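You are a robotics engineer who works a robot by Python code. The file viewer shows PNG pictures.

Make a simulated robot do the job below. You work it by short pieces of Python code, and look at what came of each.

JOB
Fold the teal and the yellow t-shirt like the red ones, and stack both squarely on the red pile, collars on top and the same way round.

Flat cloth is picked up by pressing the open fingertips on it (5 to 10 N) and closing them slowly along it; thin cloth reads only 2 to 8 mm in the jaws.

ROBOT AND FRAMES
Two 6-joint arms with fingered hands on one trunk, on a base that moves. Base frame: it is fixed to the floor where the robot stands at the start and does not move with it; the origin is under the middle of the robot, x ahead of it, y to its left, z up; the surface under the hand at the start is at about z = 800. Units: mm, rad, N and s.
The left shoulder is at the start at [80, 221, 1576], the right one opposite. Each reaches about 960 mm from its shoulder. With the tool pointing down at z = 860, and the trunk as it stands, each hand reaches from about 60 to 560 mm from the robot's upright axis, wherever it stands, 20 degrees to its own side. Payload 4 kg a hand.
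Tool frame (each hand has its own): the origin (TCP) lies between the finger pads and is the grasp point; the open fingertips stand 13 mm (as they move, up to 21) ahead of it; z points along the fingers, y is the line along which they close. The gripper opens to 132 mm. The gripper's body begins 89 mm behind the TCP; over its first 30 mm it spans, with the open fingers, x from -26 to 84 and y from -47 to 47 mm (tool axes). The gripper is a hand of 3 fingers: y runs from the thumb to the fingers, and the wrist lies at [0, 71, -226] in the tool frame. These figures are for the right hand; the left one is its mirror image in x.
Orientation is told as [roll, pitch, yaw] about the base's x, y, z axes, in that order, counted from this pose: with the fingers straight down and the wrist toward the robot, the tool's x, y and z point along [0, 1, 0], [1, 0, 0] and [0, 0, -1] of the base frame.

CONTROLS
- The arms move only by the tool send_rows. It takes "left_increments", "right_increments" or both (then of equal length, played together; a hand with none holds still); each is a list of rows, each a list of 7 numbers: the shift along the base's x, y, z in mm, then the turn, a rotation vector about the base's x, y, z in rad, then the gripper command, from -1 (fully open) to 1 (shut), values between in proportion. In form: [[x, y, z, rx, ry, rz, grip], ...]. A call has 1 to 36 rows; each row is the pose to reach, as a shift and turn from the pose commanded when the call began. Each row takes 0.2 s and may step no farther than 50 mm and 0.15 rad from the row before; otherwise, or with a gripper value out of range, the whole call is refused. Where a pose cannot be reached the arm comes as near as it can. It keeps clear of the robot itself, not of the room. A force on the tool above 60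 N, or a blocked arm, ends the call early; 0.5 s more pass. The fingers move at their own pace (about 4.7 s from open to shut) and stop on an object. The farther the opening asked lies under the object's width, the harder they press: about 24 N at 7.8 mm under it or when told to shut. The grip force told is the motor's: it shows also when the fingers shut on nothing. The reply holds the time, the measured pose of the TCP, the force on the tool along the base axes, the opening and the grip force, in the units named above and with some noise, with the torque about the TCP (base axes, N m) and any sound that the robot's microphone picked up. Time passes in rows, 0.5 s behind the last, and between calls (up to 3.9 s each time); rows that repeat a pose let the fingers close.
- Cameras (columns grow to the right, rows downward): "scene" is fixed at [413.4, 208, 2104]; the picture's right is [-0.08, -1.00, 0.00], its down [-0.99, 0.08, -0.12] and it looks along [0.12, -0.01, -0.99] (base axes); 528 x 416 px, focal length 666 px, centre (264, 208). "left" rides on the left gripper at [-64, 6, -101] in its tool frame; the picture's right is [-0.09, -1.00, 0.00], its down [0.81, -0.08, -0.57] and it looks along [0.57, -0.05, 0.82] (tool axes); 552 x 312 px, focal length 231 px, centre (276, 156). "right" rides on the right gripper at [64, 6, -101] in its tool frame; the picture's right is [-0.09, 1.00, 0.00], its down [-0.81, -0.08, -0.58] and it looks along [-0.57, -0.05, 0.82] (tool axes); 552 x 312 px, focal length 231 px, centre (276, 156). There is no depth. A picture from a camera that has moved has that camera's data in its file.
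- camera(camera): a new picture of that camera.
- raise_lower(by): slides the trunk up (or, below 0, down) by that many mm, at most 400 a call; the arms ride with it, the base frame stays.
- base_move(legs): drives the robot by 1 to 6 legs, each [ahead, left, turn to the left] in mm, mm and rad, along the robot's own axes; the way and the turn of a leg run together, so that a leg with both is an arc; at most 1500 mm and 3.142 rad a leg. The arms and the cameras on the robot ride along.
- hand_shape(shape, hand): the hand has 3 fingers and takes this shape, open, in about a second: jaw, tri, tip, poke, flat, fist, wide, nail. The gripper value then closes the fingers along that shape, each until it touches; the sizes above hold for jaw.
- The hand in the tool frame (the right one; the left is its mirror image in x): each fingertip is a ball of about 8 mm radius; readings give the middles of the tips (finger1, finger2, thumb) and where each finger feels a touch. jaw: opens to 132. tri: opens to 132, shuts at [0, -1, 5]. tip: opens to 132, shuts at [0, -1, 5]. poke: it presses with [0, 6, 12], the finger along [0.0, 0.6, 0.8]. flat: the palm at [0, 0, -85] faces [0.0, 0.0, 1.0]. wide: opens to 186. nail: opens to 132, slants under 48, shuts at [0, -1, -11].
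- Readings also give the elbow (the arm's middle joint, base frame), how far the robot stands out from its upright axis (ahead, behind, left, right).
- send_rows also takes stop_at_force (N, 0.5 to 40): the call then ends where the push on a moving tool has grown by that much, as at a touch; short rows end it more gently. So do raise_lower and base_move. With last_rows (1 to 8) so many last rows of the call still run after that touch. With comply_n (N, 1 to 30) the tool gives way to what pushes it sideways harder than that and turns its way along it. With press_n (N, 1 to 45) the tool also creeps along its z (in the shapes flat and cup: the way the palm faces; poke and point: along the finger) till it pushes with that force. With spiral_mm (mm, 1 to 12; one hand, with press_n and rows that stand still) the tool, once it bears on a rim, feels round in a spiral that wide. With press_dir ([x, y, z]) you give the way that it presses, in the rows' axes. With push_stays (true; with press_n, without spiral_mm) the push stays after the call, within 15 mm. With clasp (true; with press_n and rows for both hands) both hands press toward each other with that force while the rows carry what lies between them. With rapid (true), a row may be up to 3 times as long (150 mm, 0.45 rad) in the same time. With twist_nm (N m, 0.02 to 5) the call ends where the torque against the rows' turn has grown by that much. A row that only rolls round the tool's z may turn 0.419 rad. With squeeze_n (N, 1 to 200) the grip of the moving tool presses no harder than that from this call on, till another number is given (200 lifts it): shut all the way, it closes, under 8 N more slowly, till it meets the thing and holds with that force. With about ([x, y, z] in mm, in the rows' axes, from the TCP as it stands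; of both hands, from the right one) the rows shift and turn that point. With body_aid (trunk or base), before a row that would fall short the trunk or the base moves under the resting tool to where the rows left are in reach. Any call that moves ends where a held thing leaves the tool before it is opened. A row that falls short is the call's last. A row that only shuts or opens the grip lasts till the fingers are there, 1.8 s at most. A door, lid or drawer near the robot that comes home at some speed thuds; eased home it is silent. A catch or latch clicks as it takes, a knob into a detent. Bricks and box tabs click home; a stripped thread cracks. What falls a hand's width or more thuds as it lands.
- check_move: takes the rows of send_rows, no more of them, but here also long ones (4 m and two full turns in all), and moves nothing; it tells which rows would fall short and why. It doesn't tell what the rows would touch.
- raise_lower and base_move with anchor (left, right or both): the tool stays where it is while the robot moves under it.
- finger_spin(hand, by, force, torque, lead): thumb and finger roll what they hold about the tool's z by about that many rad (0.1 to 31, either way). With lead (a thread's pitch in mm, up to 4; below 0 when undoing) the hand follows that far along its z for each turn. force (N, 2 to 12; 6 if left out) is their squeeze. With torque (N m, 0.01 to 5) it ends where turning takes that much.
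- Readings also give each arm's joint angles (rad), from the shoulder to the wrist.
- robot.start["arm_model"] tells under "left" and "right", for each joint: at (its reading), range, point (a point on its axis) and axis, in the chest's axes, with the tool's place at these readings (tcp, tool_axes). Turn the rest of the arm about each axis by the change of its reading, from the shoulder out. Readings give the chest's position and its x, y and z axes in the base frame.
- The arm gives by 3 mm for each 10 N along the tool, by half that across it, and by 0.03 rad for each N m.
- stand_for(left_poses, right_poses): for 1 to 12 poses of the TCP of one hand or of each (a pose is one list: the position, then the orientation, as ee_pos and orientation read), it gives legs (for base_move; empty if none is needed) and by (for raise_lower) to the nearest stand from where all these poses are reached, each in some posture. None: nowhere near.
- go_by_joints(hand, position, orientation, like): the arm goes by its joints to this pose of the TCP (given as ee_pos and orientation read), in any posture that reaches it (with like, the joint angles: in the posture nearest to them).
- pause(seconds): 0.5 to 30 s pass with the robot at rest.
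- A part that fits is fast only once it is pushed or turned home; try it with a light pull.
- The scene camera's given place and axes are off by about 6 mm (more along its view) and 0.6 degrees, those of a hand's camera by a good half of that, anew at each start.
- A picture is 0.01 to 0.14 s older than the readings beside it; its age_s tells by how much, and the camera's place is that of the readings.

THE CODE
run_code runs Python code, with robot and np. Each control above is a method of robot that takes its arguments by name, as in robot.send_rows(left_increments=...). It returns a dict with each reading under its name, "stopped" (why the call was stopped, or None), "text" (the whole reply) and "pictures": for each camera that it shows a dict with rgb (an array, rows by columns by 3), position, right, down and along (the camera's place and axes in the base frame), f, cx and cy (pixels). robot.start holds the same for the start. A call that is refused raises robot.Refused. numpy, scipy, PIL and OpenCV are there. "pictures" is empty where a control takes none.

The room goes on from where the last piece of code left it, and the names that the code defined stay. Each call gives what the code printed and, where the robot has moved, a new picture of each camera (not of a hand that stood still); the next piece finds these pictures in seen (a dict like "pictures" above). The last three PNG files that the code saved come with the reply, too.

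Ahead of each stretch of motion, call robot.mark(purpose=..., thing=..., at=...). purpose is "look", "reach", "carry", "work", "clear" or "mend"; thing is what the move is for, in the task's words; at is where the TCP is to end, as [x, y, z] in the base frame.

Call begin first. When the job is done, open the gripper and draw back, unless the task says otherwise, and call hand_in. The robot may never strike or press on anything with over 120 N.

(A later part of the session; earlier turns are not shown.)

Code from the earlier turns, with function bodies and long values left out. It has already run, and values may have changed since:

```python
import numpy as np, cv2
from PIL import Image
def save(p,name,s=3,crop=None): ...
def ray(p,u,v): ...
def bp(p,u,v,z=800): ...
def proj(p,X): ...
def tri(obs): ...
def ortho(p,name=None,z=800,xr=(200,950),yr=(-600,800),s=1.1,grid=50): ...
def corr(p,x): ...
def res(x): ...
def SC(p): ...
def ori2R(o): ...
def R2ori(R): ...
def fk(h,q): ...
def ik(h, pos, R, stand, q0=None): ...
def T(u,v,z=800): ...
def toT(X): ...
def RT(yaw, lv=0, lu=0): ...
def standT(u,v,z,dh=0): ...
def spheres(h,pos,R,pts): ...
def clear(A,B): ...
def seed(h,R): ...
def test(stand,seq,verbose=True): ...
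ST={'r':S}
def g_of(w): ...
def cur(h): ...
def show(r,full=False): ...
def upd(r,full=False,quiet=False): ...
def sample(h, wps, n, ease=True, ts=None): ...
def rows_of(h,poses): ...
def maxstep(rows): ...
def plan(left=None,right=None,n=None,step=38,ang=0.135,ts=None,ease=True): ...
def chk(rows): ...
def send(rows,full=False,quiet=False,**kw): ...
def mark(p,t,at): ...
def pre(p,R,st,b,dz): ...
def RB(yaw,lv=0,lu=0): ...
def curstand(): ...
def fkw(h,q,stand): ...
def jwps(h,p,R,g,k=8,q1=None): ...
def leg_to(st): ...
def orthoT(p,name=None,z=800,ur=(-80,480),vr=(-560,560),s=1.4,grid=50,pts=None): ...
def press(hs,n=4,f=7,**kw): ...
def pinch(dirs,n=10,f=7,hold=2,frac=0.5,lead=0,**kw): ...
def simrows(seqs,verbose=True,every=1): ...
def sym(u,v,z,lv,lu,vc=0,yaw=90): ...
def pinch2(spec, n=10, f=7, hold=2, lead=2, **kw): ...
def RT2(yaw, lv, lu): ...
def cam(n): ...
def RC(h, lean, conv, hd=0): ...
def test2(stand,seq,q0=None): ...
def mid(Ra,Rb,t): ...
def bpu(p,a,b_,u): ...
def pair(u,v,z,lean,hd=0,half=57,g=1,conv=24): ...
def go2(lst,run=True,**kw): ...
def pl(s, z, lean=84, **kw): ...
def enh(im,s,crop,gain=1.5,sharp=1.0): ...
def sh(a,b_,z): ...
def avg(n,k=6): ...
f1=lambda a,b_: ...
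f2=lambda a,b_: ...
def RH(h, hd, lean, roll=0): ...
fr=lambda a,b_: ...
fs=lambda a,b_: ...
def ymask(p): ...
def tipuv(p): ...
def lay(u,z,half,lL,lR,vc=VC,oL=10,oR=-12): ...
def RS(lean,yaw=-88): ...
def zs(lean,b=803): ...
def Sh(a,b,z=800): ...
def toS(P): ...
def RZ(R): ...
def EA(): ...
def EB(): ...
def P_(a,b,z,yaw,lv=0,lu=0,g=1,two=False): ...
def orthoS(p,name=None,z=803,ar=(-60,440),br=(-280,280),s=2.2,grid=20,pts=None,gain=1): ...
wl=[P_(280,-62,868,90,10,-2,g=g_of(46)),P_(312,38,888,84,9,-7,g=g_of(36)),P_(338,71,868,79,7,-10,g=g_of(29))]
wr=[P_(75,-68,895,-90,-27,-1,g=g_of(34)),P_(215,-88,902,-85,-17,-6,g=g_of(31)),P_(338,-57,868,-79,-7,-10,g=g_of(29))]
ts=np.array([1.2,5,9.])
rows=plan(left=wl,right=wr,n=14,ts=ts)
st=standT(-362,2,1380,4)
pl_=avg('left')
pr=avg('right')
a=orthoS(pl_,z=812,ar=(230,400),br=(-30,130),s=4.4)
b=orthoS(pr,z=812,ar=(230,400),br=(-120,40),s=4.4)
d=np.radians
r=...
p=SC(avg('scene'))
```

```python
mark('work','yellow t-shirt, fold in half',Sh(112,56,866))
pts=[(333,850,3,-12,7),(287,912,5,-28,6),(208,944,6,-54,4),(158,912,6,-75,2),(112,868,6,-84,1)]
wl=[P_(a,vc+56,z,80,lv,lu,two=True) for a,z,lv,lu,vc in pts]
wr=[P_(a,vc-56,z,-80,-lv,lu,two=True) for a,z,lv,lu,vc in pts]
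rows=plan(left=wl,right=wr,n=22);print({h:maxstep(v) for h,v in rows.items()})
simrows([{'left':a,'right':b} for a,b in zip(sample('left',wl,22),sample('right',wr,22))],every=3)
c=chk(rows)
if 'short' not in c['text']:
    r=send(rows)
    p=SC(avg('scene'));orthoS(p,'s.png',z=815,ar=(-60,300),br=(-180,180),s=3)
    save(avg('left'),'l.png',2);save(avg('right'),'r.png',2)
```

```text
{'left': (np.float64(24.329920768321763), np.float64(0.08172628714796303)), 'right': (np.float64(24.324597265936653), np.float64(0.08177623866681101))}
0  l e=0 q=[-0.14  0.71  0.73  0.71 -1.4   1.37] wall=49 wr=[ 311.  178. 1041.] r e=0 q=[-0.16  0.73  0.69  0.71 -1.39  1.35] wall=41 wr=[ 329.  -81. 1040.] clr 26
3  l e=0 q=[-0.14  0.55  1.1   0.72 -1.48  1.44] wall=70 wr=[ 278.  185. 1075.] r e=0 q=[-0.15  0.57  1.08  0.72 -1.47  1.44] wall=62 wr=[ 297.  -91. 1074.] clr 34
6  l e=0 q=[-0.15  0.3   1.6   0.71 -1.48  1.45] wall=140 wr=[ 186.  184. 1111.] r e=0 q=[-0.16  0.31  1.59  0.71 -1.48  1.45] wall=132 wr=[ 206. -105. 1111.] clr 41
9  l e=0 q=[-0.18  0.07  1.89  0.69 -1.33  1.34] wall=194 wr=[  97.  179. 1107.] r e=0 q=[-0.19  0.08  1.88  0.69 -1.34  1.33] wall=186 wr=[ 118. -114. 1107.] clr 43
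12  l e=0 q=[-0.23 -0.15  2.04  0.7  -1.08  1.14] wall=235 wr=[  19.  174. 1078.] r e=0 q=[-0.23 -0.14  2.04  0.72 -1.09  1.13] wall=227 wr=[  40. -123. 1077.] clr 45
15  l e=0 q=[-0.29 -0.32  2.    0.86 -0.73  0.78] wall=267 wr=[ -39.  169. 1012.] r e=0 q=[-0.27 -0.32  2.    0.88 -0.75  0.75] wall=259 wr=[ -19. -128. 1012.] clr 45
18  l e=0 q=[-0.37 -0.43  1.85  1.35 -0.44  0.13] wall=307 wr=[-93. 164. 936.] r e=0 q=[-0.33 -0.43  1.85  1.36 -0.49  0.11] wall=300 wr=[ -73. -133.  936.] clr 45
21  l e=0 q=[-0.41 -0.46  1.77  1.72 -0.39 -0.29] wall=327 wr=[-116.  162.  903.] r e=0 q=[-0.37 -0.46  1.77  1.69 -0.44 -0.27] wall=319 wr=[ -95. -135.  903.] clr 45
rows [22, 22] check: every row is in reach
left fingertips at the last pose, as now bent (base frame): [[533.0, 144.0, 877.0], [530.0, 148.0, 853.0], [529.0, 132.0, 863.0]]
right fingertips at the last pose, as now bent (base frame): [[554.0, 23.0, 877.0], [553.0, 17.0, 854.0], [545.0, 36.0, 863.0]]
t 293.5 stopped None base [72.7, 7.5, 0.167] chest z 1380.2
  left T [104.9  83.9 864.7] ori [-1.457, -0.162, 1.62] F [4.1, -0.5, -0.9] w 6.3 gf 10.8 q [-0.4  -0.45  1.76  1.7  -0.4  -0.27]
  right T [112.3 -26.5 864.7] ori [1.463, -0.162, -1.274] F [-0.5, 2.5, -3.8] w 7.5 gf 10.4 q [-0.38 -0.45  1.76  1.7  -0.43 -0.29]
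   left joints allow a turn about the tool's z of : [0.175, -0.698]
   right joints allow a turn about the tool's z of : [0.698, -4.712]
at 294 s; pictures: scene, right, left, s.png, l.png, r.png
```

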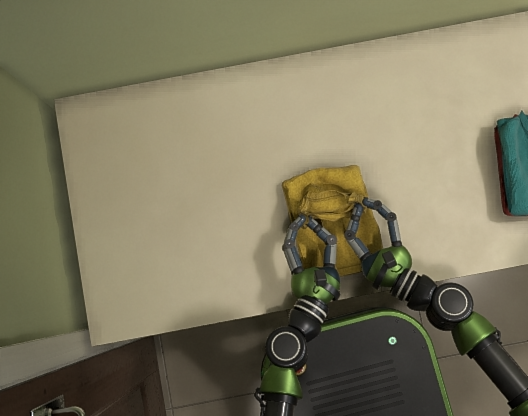

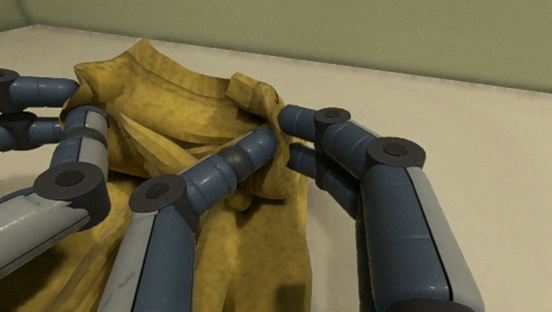

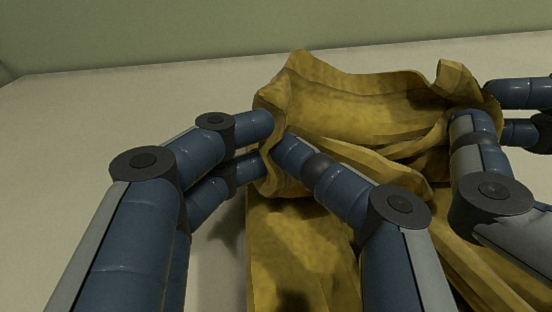

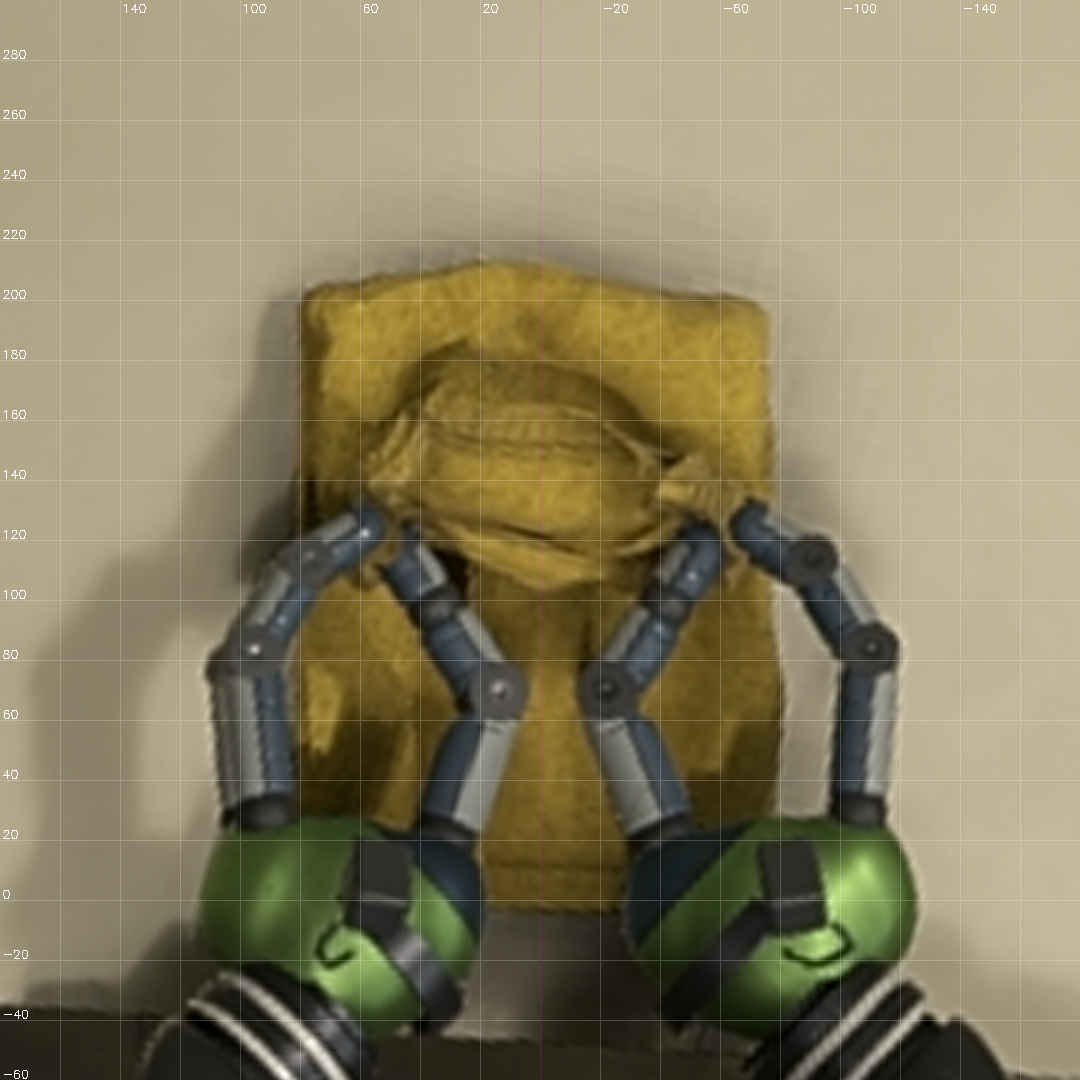

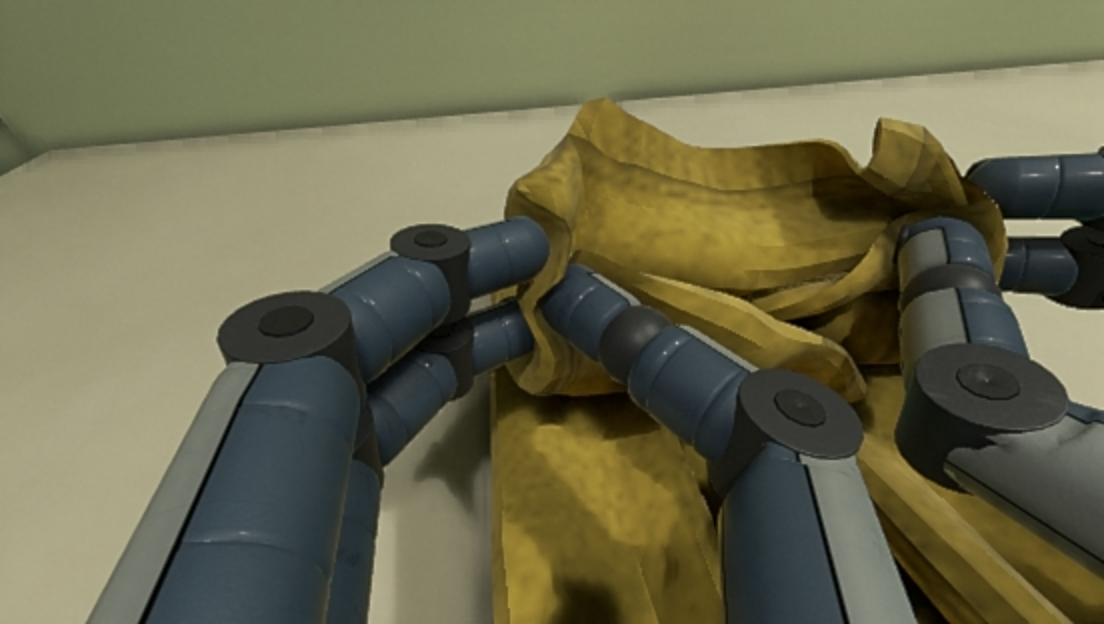

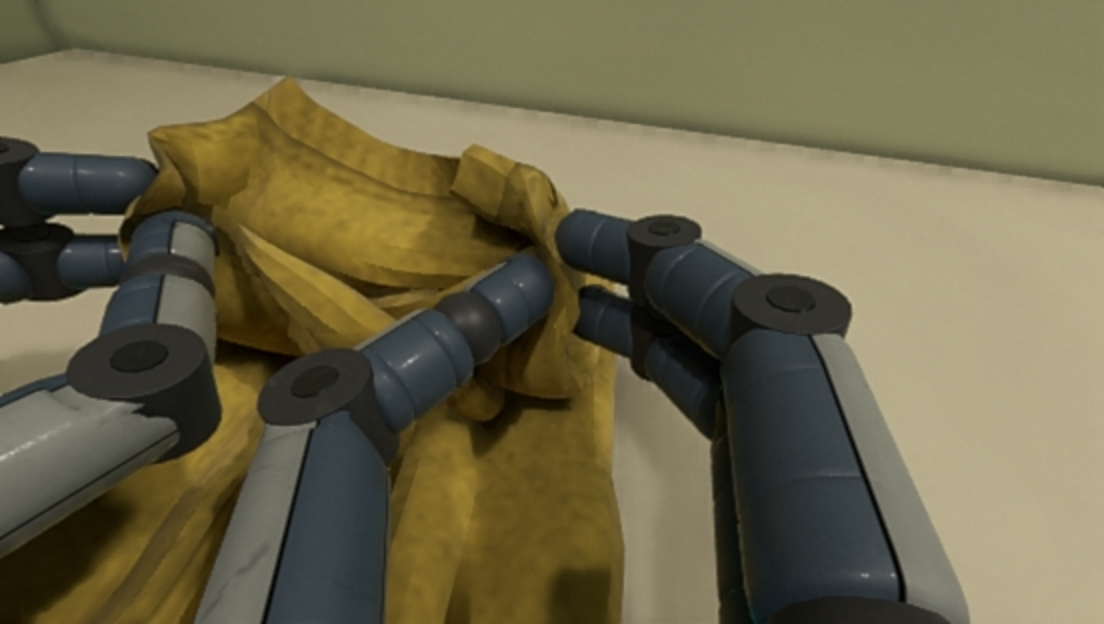

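```python
mark('work','yellow t-shirt, fold in half',Sh(50,56,850))
pts=[(85,857,6,-86,1),(52,851,6,-87,0.5)]
wl=[P_(a,vc+56,z,81,lv,lu,two=True) for a,z,lv,lu,vc in pts]
wr=[P_(a,vc-56,z,-81,-lv,lu,two=True) for a,z,lv,lu,vc in pts]
rows=plan(left=wl,right=wr,n=8)
c=chk(rows)
if 'short' not in c['text']:
    r=send(rows)
    p=SC(avg('scene'));orthoS(p,'s.png',z=815,ar=(-60,300),br=(-180,180),s=3)
    save(avg('left'),'l.png',2);save(avg('right'),'r.png',2)
```

```text
rows [8, 8] check: every row is in reach
left fingertips at the last pose, as now bent (base frame): [[474.0, 135.0, 863.0], [472.0, 138.0, 840.0], [471.0, 121.0, 849.0]]
right fingertips at the last pose, as now bent (base frame): [[495.0, 12.0, 864.0], [495.0, 7.0, 840.0], [488.0, 25.0, 849.0]]
t 295.7 stopped None base [72.7, 7.5, 0.167] chest z 1380.2
  left T [ 44.7  79.2 850.8] ori [-1.52, -0.147, 1.628] F [4.7, -0.5, -0.8] w 6.3 gf 10.8 q [-0.58 -0.55  1.72  2.44 -0.34 -1.  ]
  right T [ 52.6 -32.1 851.2] ori [1.524, -0.15, -1.283] F [-0.6, 2.6, -3.8] w 7.5 gf 10.8 q [-0.53 -0.56  1.72  2.33 -0.38 -0.92]
   left joints allow a turn about the tool's z of : [0.175, -0.349]
   right joints allow a turn about the tool's z of : [0.524, -0.175]
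at 298 s; pictures: scene, right, left, s.png, l.png, r.png
```

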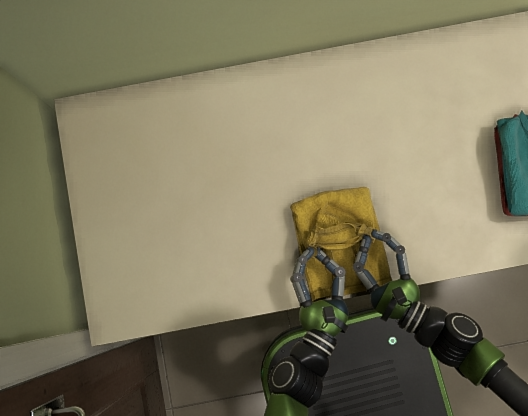

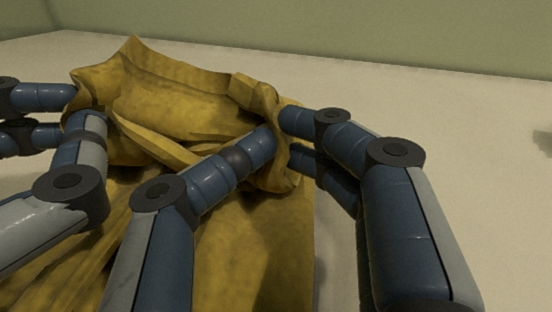

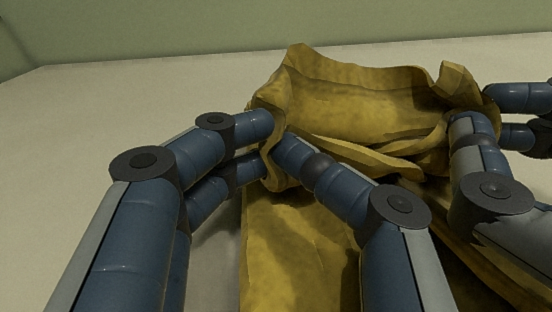

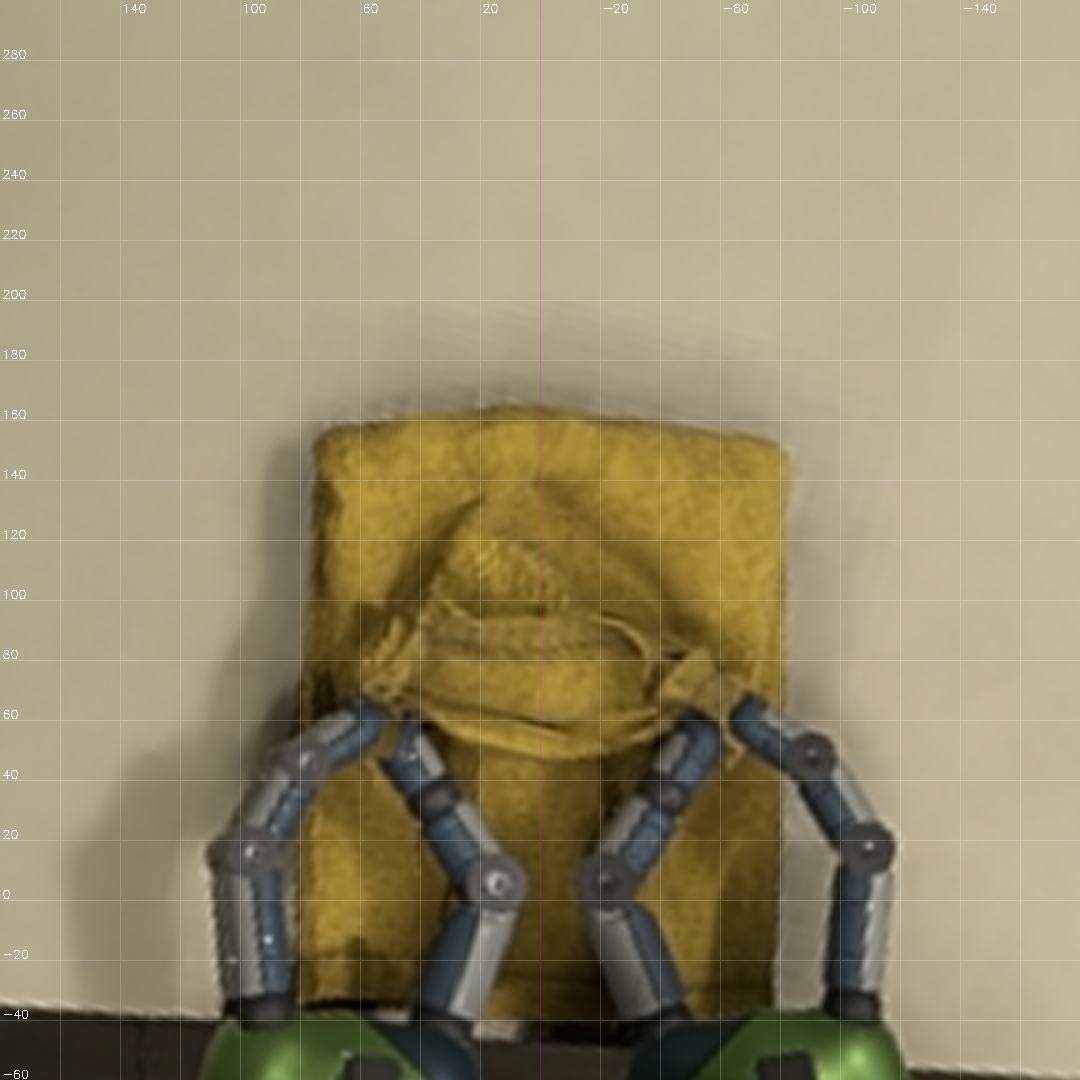

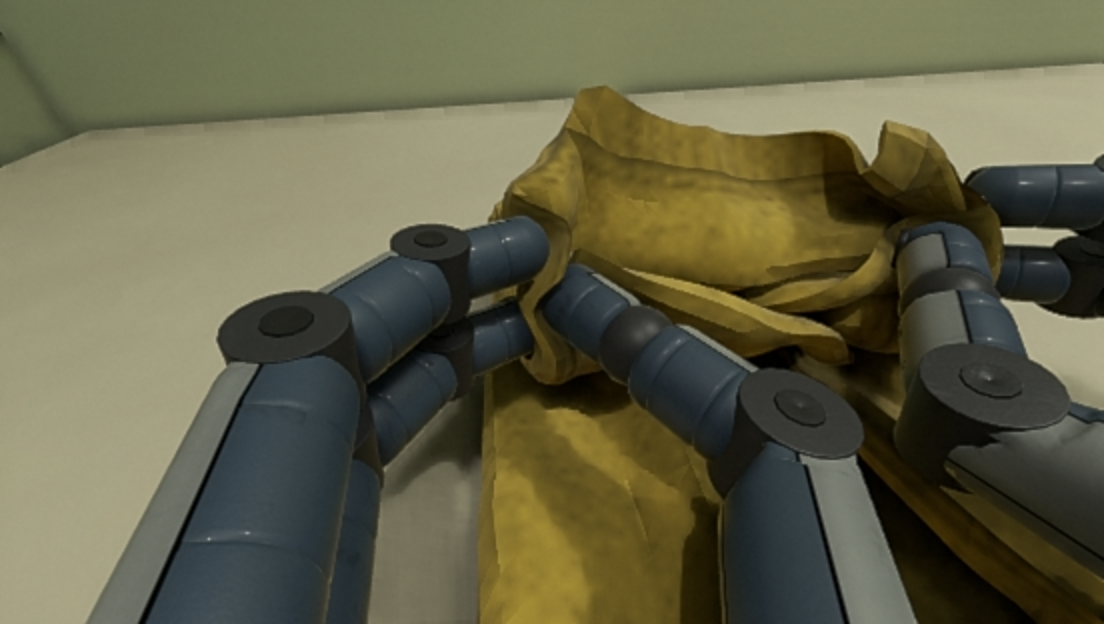

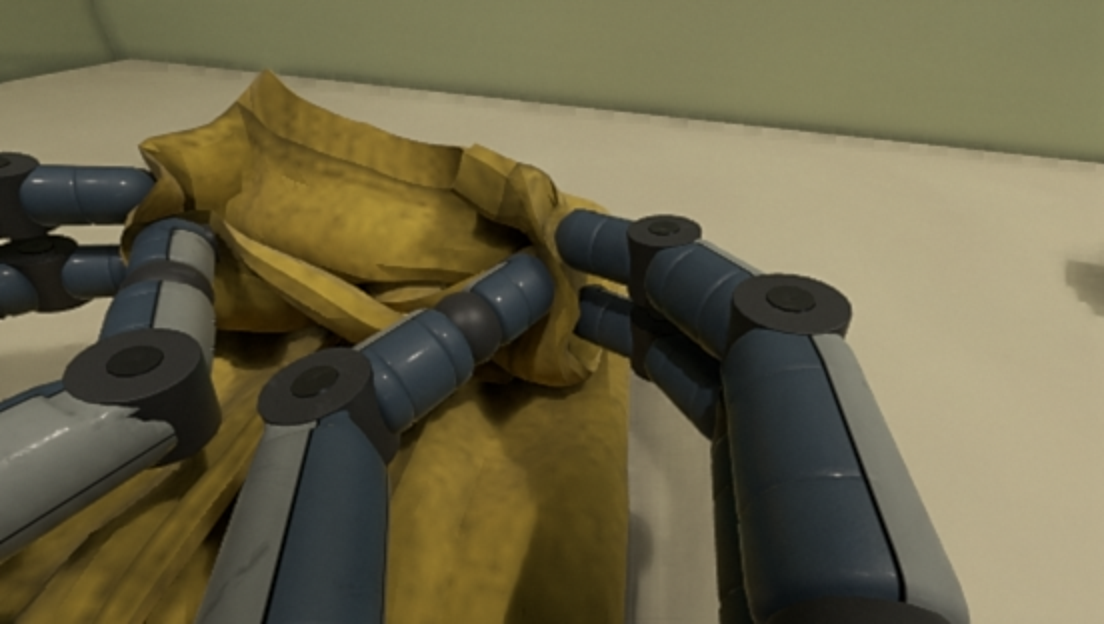

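```python
def hp(a,z,lv,lu,half=56,vc=0.5,g=1,yaw=81): return {'left':P_(a,vc+half,z,yaw,lv,lu,g=g,two=True),'right':P_(a,vc-half,z,-yaw,-lv,lu,g=g,two=True)}
for lv in (6,14,22):
    print('lv',lv)
    simrows([hp(48,858,(6+lv)/2,-95),hp(42,866,lv,-103),hp(36,872,lv,-112),hp(32,876,lv,-120)])
print(robot.start['arm_model']['left'])
```

```text
lv 6
0  l e=0 q=[-0.62 -0.53  1.63  2.76 -0.45 -1.42] wall=391 wr=[-182.  157.  850.] r e=0 q=[-0.55 -0.54  1.64  2.59 -0.49 -1.27] wall=383 wr=[-161. -140.  850.] clr 45
1  l e=1 q=[-0.63 -0.5   1.54  2.86 -0.61 -1.61] wall=397 wr=[-185.  157.  828.] r e=0 q=[-0.56 -0.51  1.54  2.73 -0.63 -1.5 ] wall=389 wr=[-164. -141.  828.] clr 45
2  l e=2 q=[-0.61 -0.45  1.42  2.86 -0.79 -1.73] wall=403 wr=[-181.  159.  801.] r e=0 q=[-0.55 -0.46  1.42  2.78 -0.81 -1.67] wall=395 wr=[-162. -140.  801.] clr 45
3  l e=0 q=[-0.59 -0.39  1.29  2.86 -0.96 -1.84] wall=407 wr=[-174.  158.  777.] r e=0 q=[-0.52 -0.39  1.29  2.78 -0.98 -1.77] wall=399 wr=[-154. -140.  777.] clr 45
lv 14
0  l e=0 q=[-0.5  -0.54  1.64  2.4  -0.54 -1.11] wall=391 wr=[-176.  172.  851.] r e=0 q=[-0.42 -0.54  1.64  2.28 -0.6  -1.01] wall=383 wr=[-153. -155.  851.] clr 56
1  l e=0 q=[-0.38 -0.51  1.56  2.29 -0.76 -1.16] wall=397 wr=[-172.  187.  831.] r e=0 q=[-0.3  -0.51  1.56  2.2  -0.82 -1.09] wall=389 wr=[-148. -169.  831.] clr 66
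2  l e=0 q=[-0.37 -0.46  1.44  2.4  -0.89 -1.4 ] wall=403 wr=[-171.  187.  807.] r e=0 q=[-0.3  -0.47  1.44  2.31 -0.94 -1.33] wall=395 wr=[-146. -169.  807.] clr 66
3  l e=0 q=[-0.36 -0.41  1.33  2.44 -1.02 -1.56] wall=407 wr=[-164.  188.  785.] r e=0 q=[-0.28 -0.41  1.33  2.36 -1.07 -1.5 ] wall=399 wr=[-139. -168.  785.] clr 66
lv 22
0  l e=0 q=[-0.37 -0.53  1.64  2.14 -0.67 -0.91] wall=391 wr=[-169.  187.  851.] r e=0 q=[-0.3  -0.54  1.64  2.05 -0.74 -0.84] wall=383 wr=[-144. -169.  851.] clr 66
1  l e=0 q=[-0.15 -0.49  1.56  1.93 -1.01 -0.92] wall=397 wr=[-156.  215.  836.] r e=0 q=[-0.08 -0.49  1.56  1.88 -1.08 -0.89] wall=389 wr=[-127. -194.  836.] clr 76
2  l e=0 q=[-0.15 -0.45  1.47  2.03 -1.08 -1.16] wall=403 wr=[-155.  215.  814.] r e=0 q=[-0.08 -0.45  1.46  1.97 -1.15 -1.12] wall=395 wr=[-126. -194.  814.] clr 76
3  l e=0 q=[-0.14 -0.41  1.36  2.09 -1.17 -1.35] wall=407 wr=[-149.  216.  794.] r e=0 q=[-0.08 -0.4   1.36  2.03 -1.22 -1.31] wall=399 wr=[-120. -194.  794.] clr 76
{'at': [0.0, 0.63914, 0.0, 0.99082, -0.00017, -1.82527, -0.00017], 'range': [[-1.8675, 1.8675], [-1.15192, 2.16421], [0.0, 0.0], [0.03491, 2.56563], [-2.86234, 2.86234], [-2.00713, 2.00713], [-3.00197, 3.00197]], 'point': [[73.4, 220.5, 104.1], [73.8, 220.5, 0.5], [141.3, 220.5, -89.6], [329.0, 220.5, -276.9], [440.7, 220.5, -307.8], [672.8, 220.5, -293.2], [659.5, 220.5, -361.9]], 'axis': [[-0.0039, -0.0002, 1.0], [-0.0001, -1.0, -0.0002], [0.0, 0.0, 0.0], [-0.0001, -1.0, -0.0002], [-0.998, 0.0001, -0.063], [-0.0001, -1.0, -0.0003], [0.1901, -0.0003, 0.9818]], 'slides': [False, False, False, False, False, False, False], 'tcp': [720.5, 220.6, -524.8], 'tool_axes': [[0.0002, 1.0, 0.0003], [0.8743, -0.0003, 0.4854], [0.4854, 0.0001, -0.8743]]}
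at 298 s; pictures: none, as the robot has not moved
```

```python
mark('work','yellow t-shirt, fold in half',Sh(46,58,888))
W=[hp(51,868,11,-97,half=57),hp(46,888,14,-114,half=58)]
rows=plan(left=[w['left'] for w in W],right=[w['right'] for w in W],n=8)
c=chk(rows)
if 'short' not in c['text']:
    r=send(rows)
    p=SC(avg('scene'));orthoS(p,'s.png',z=815,ar=(-80,280),br=(-180,180),s=3)
    save(avg('left'),'l.png',2);save(avg('right'),'r.png',2)
```

```text
rows [8, 8] check: every row is in reach
left fingertips at the last pose, as now bent (base frame): [[462.0, 135.0, 902.0], [472.0, 139.0, 881.0], [464.0, 122.0, 886.0]]
right fingertips at the last pose, as now bent (base frame): [[484.0, 8.0, 902.0], [496.0, 6.0, 881.0], [483.0, 22.0, 886.0]]
t 300.5 stopped None base [72.7, 7.5, 0.167] chest z 1380.2
  left T [ 39.   81.4 888.4] ori [-1.995, -0.243, 1.59] F [4.7, -0.9, -1.8] w 6.3 gf 10.5 q [-0.32 -0.45  1.47  2.33 -0.92 -1.36]
  right T [ 46.6 -35.3 887.2] ori [1.979, -0.243, -1.239] F [-0.7, 2.3, -5.5] w 7.5 gf 10.8 q [-0.27 -0.46  1.48  2.27 -0.94 -1.3 ]
   left joints allow a turn about the tool's z of : [0.524, -1.222]
   right joints allow a turn about the tool's z of : [1.222, -0.698]
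at 301 s; pictures: scene, right, left, s.png, l.png, r.png
```

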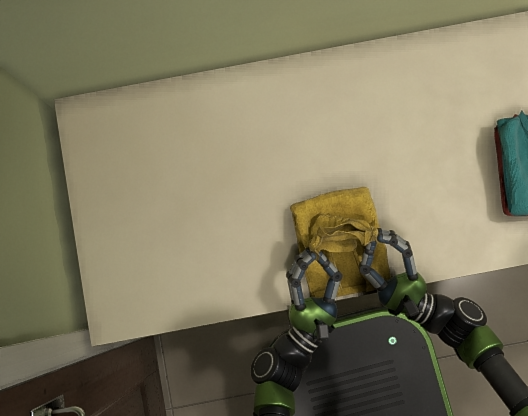

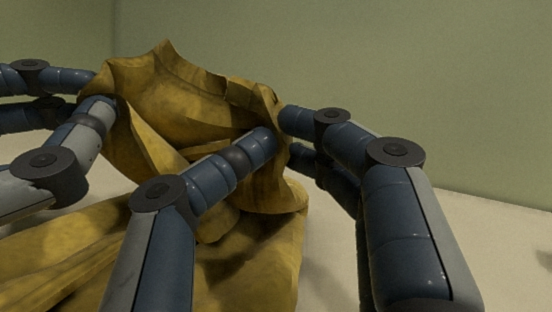

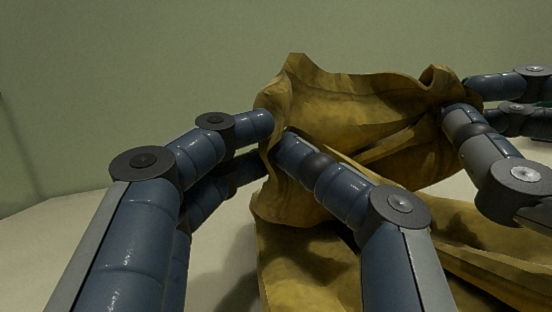

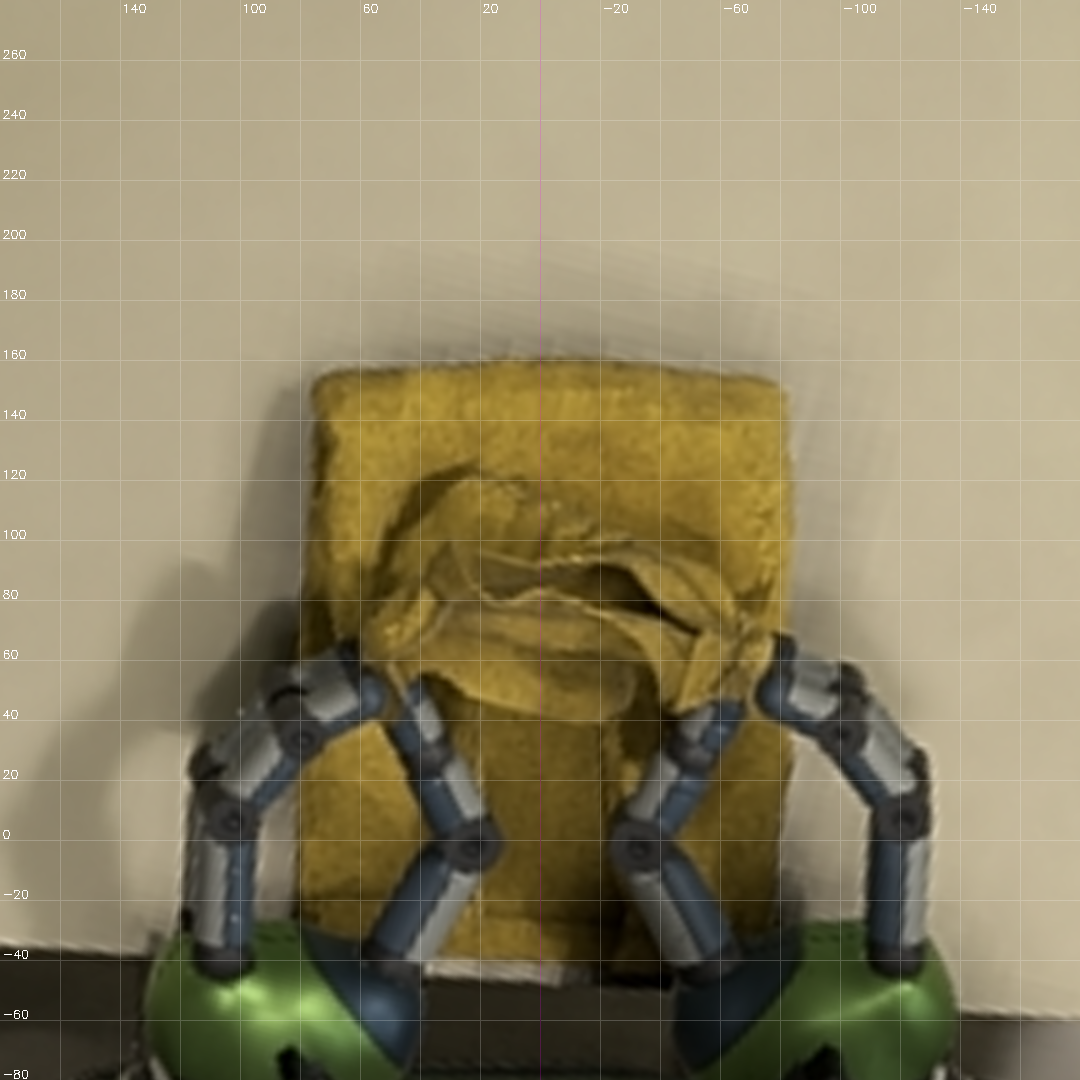

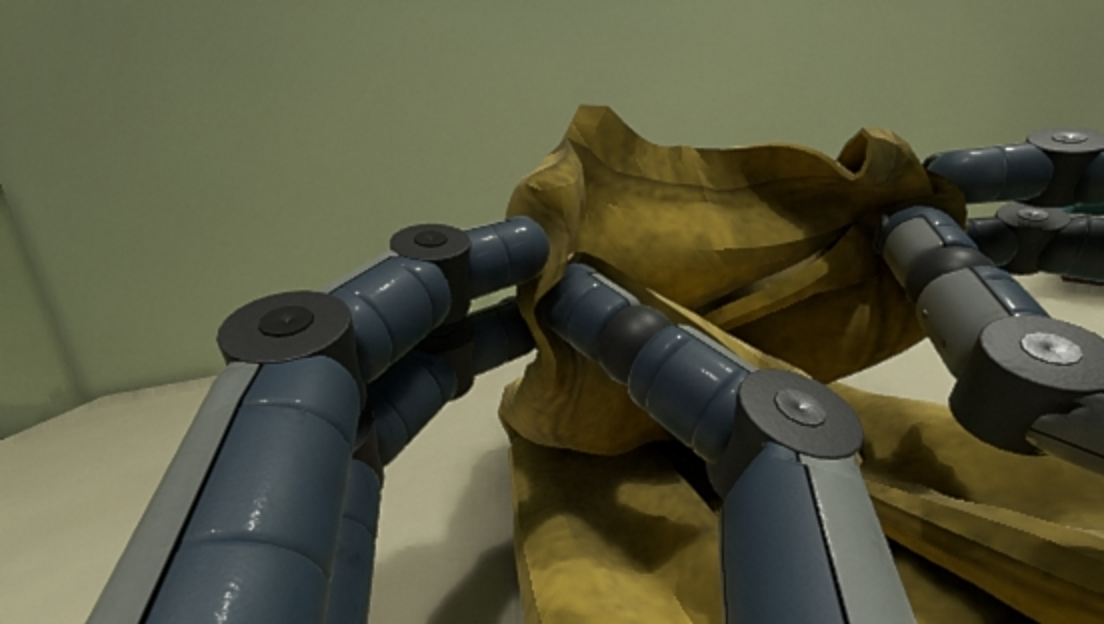

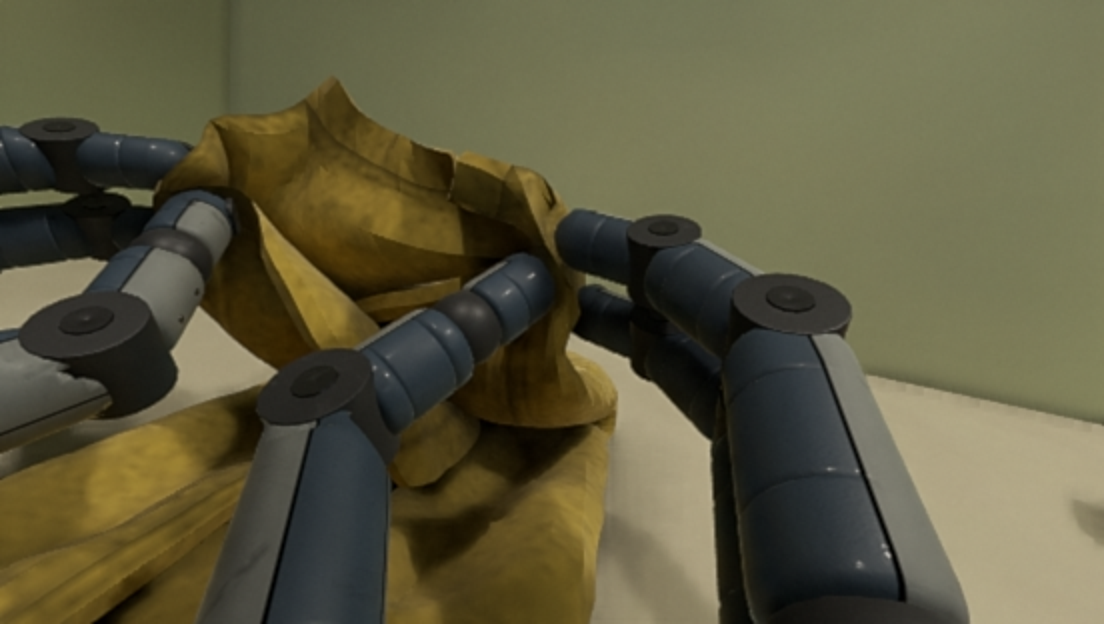

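```python
mark('clear','yellow t-shirt',Sh(-35,82,872))
W=[hp(30,881,14,-114,half=61,g=g_of(22)),hp(5,873,15,-110,half=67,g=g_of(32)),hp(-35,872,20,-92,half=82,g=g_of(38))]
ts=np.array([4,7,12.])
simrows(W)
rows=plan(left=[w['left'] for w in W],right=[w['right'] for w in W],n=12,ts=ts,ease=False)
c=chk(rows)
if 'short' not in c['text']:
    r=send(rows)
    p=SC(avg('scene'));orthoS(p,'s.png',z=815,ar=(-100,260),br=(-180,180),s=3)
    save(avg('left'),'l.png',2);save(avg('right'),'r.png',2)
```

```text
0  l e=0 q=[-0.35 -0.48  1.46  2.38 -0.92 -1.41] wall=409 wr=[-175.  192.  809.] r e=0 q=[-0.27 -0.48  1.46  2.29 -0.98 -1.34] wall=401 wr=[-149. -174.  809.] clr 76
1  l e=0 q=[-0.35 -0.55  1.51  2.36 -0.9  -1.35] wall=435 wr=[-203.  199.  815.] r e=0 q=[-0.25 -0.55  1.51  2.24 -0.98 -1.27] wall=425 wr=[-176. -185.  815.] clr 90
2  l e=0 q=[-0.02 -0.74  1.8   1.79 -1.04 -0.7 ] wall=476 wr=[-242.  229.  877.] r e=0 q=[ 0.16 -0.74  1.79  1.68 -1.22 -0.66] wall=464 wr=[-210. -220.  877.] clr 128
rows [12, 12] check: every row is in reach
left fingertips at the last pose, as now bent (base frame): [[384.0, 144.0, 885.0], [385.0, 147.0, 861.0], [379.0, 131.0, 870.0]]
right fingertips at the last pose, as now bent (base frame): [[415.0, -27.0, 886.0], [418.0, -31.0, 862.0], [406.0, -15.0, 871.0]]
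t 304.4 stopped None base [72.7, 7.5, 0.167] chest z 1380.2
  left T [-43.9  99.7 871. ] ori [-1.607, -0.169, 1.401] F [3.9, -1.3, -1.3] w 37.8 gf 0.0 q [ 0.01 -0.74  1.79  1.78 -1.07 -0.7 ]
  right T [-32.1 -63.8 872.6] ori [1.609, -0.162, -1.051] F [0.0, 3.6, -5.3] w 36.9 gf 0.1 q [ 0.14 -0.73  1.79  1.7  -1.2  -0.67]
   left joints allow a turn about the tool's z of : [0.698, -1.047]
   right joints allow a turn about the tool's z of : [1.047, -0.873]
at 304 s; pictures: scene, right, left, s.png, l.png, r.png
```

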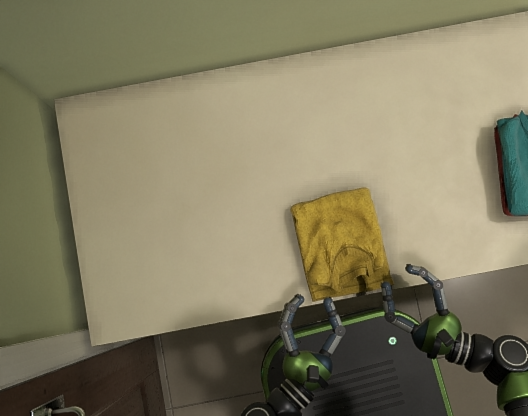

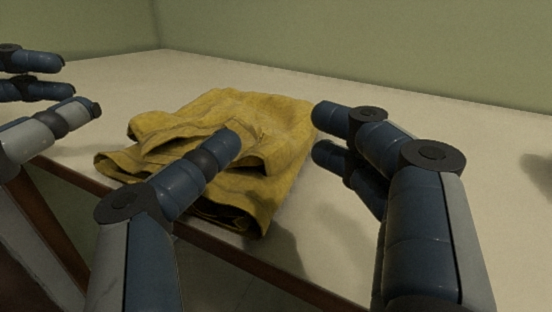

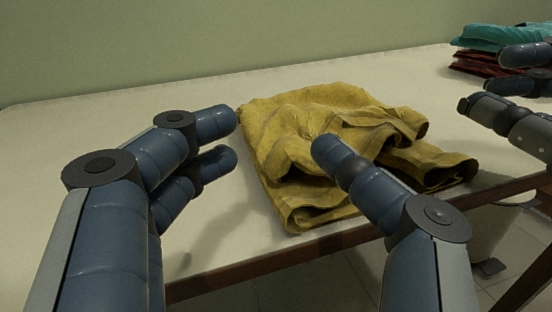

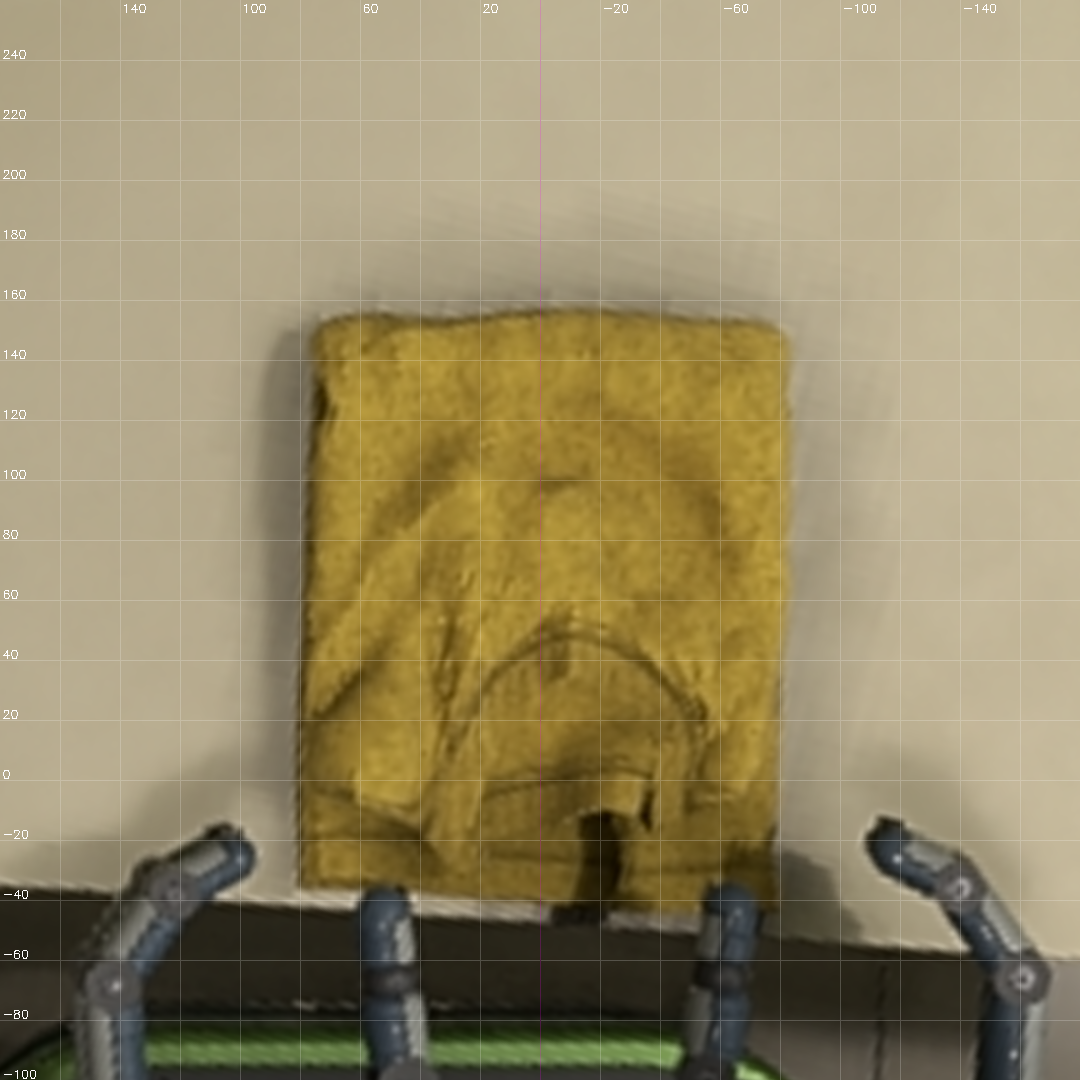

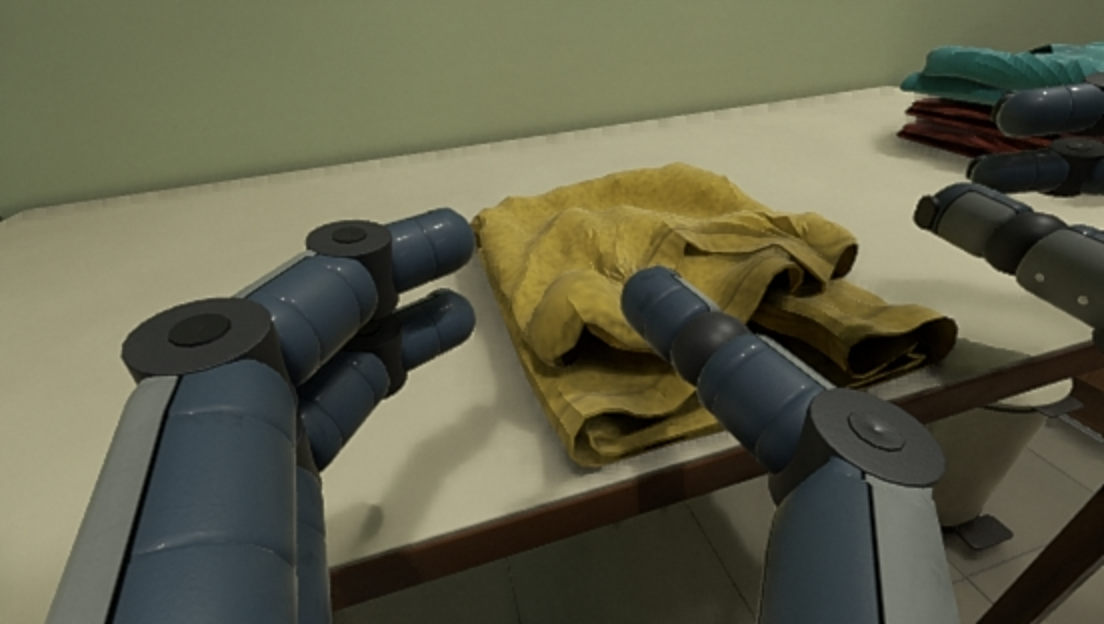

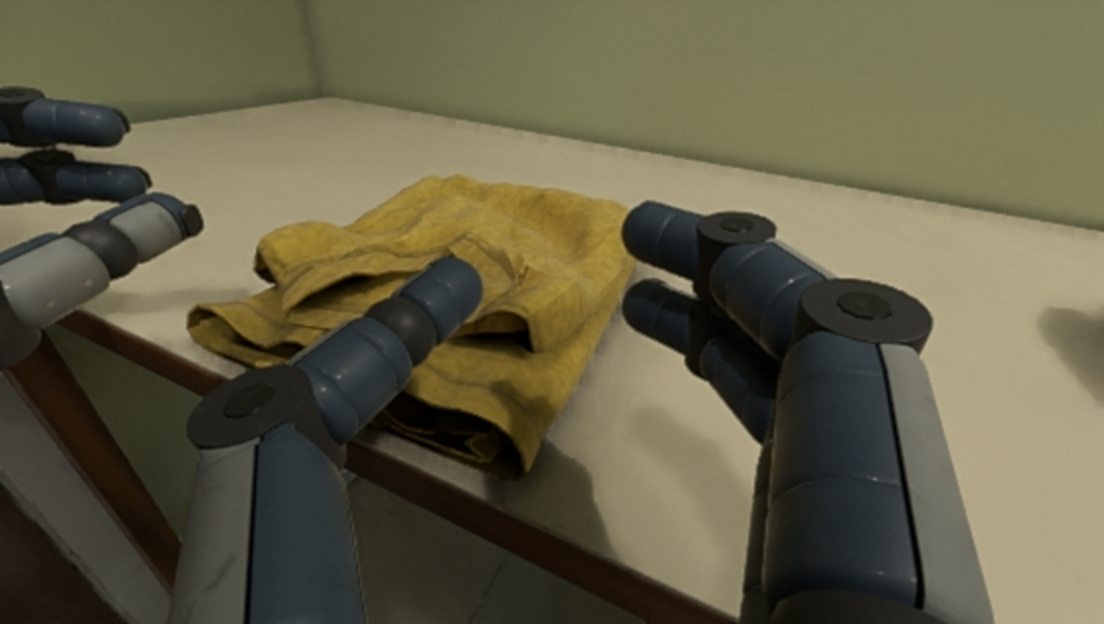

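```python
pl_=avg('left');pr=avg('right');ps=SC(avg('scene'))
def bpa(p,x,y,a):
    o,d=ray(p,x,y);t=(a-toS(o)[0])/(d@EA());return toS(o+d*t).round(0)
print('chest',[bpa(pl_,337,82,a) for a in (80,100,120,140)])
print('chest R',[bpa(pr,228,88,a) for a in (80,100,120,140)])
print('r shoulder from L',[bpa(pl_,410,107,a) for a in (-10,0,10,20)])
print('l shoulder from R',[bpa(pr,148,111,a) for a in (-10,0,10,20)])
print('r hem top from L',[bpa(pl_,462,155,a) for a in (-44,-38)])
print('l hem top from R',[bpa(pr,100,152,a) for a in (-38,-34)])
Image.fromarray(enh(pl_['rgb'],5,(220,60,500,250),1.2)).save('l.png')
Image.fromarray(enh(pr['rgb'],5,(70,70,350,250),1.2)).save('r.png')
Image.fromarray(enh(ps['rgb'],8,(270,170,410,315),1.1)).save('s.png')
```

```text
chest [array([ 80., -28., 860.]), array([100., -41., 853.]), array([120., -54., 846.]), array([140., -68., 839.])]
chest R [array([ 80.,  13., 859.]), array([100.,  24., 852.]), array([120.,  36., 844.]), array([140.,  48., 837.])]
r shoulder from L [array([-10., -35., 860.]), array([ -0., -47., 855.]), array([ 10., -59., 849.]), array([ 20., -70., 843.])]
l shoulder from R [array([-10.,  29., 861.]), array([ -0.,  41., 855.]), array([ 10.,  52., 849.]), array([ 20.,  64., 844.])]
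r hem top from L [array([-44., -58., 830.]), array([-38., -69., 823.])]
l hem top from R [array([-38.,  55., 833.]), array([-34.,  62., 829.])]
at 304 s; pictures: l.png, r.png, s.png
```

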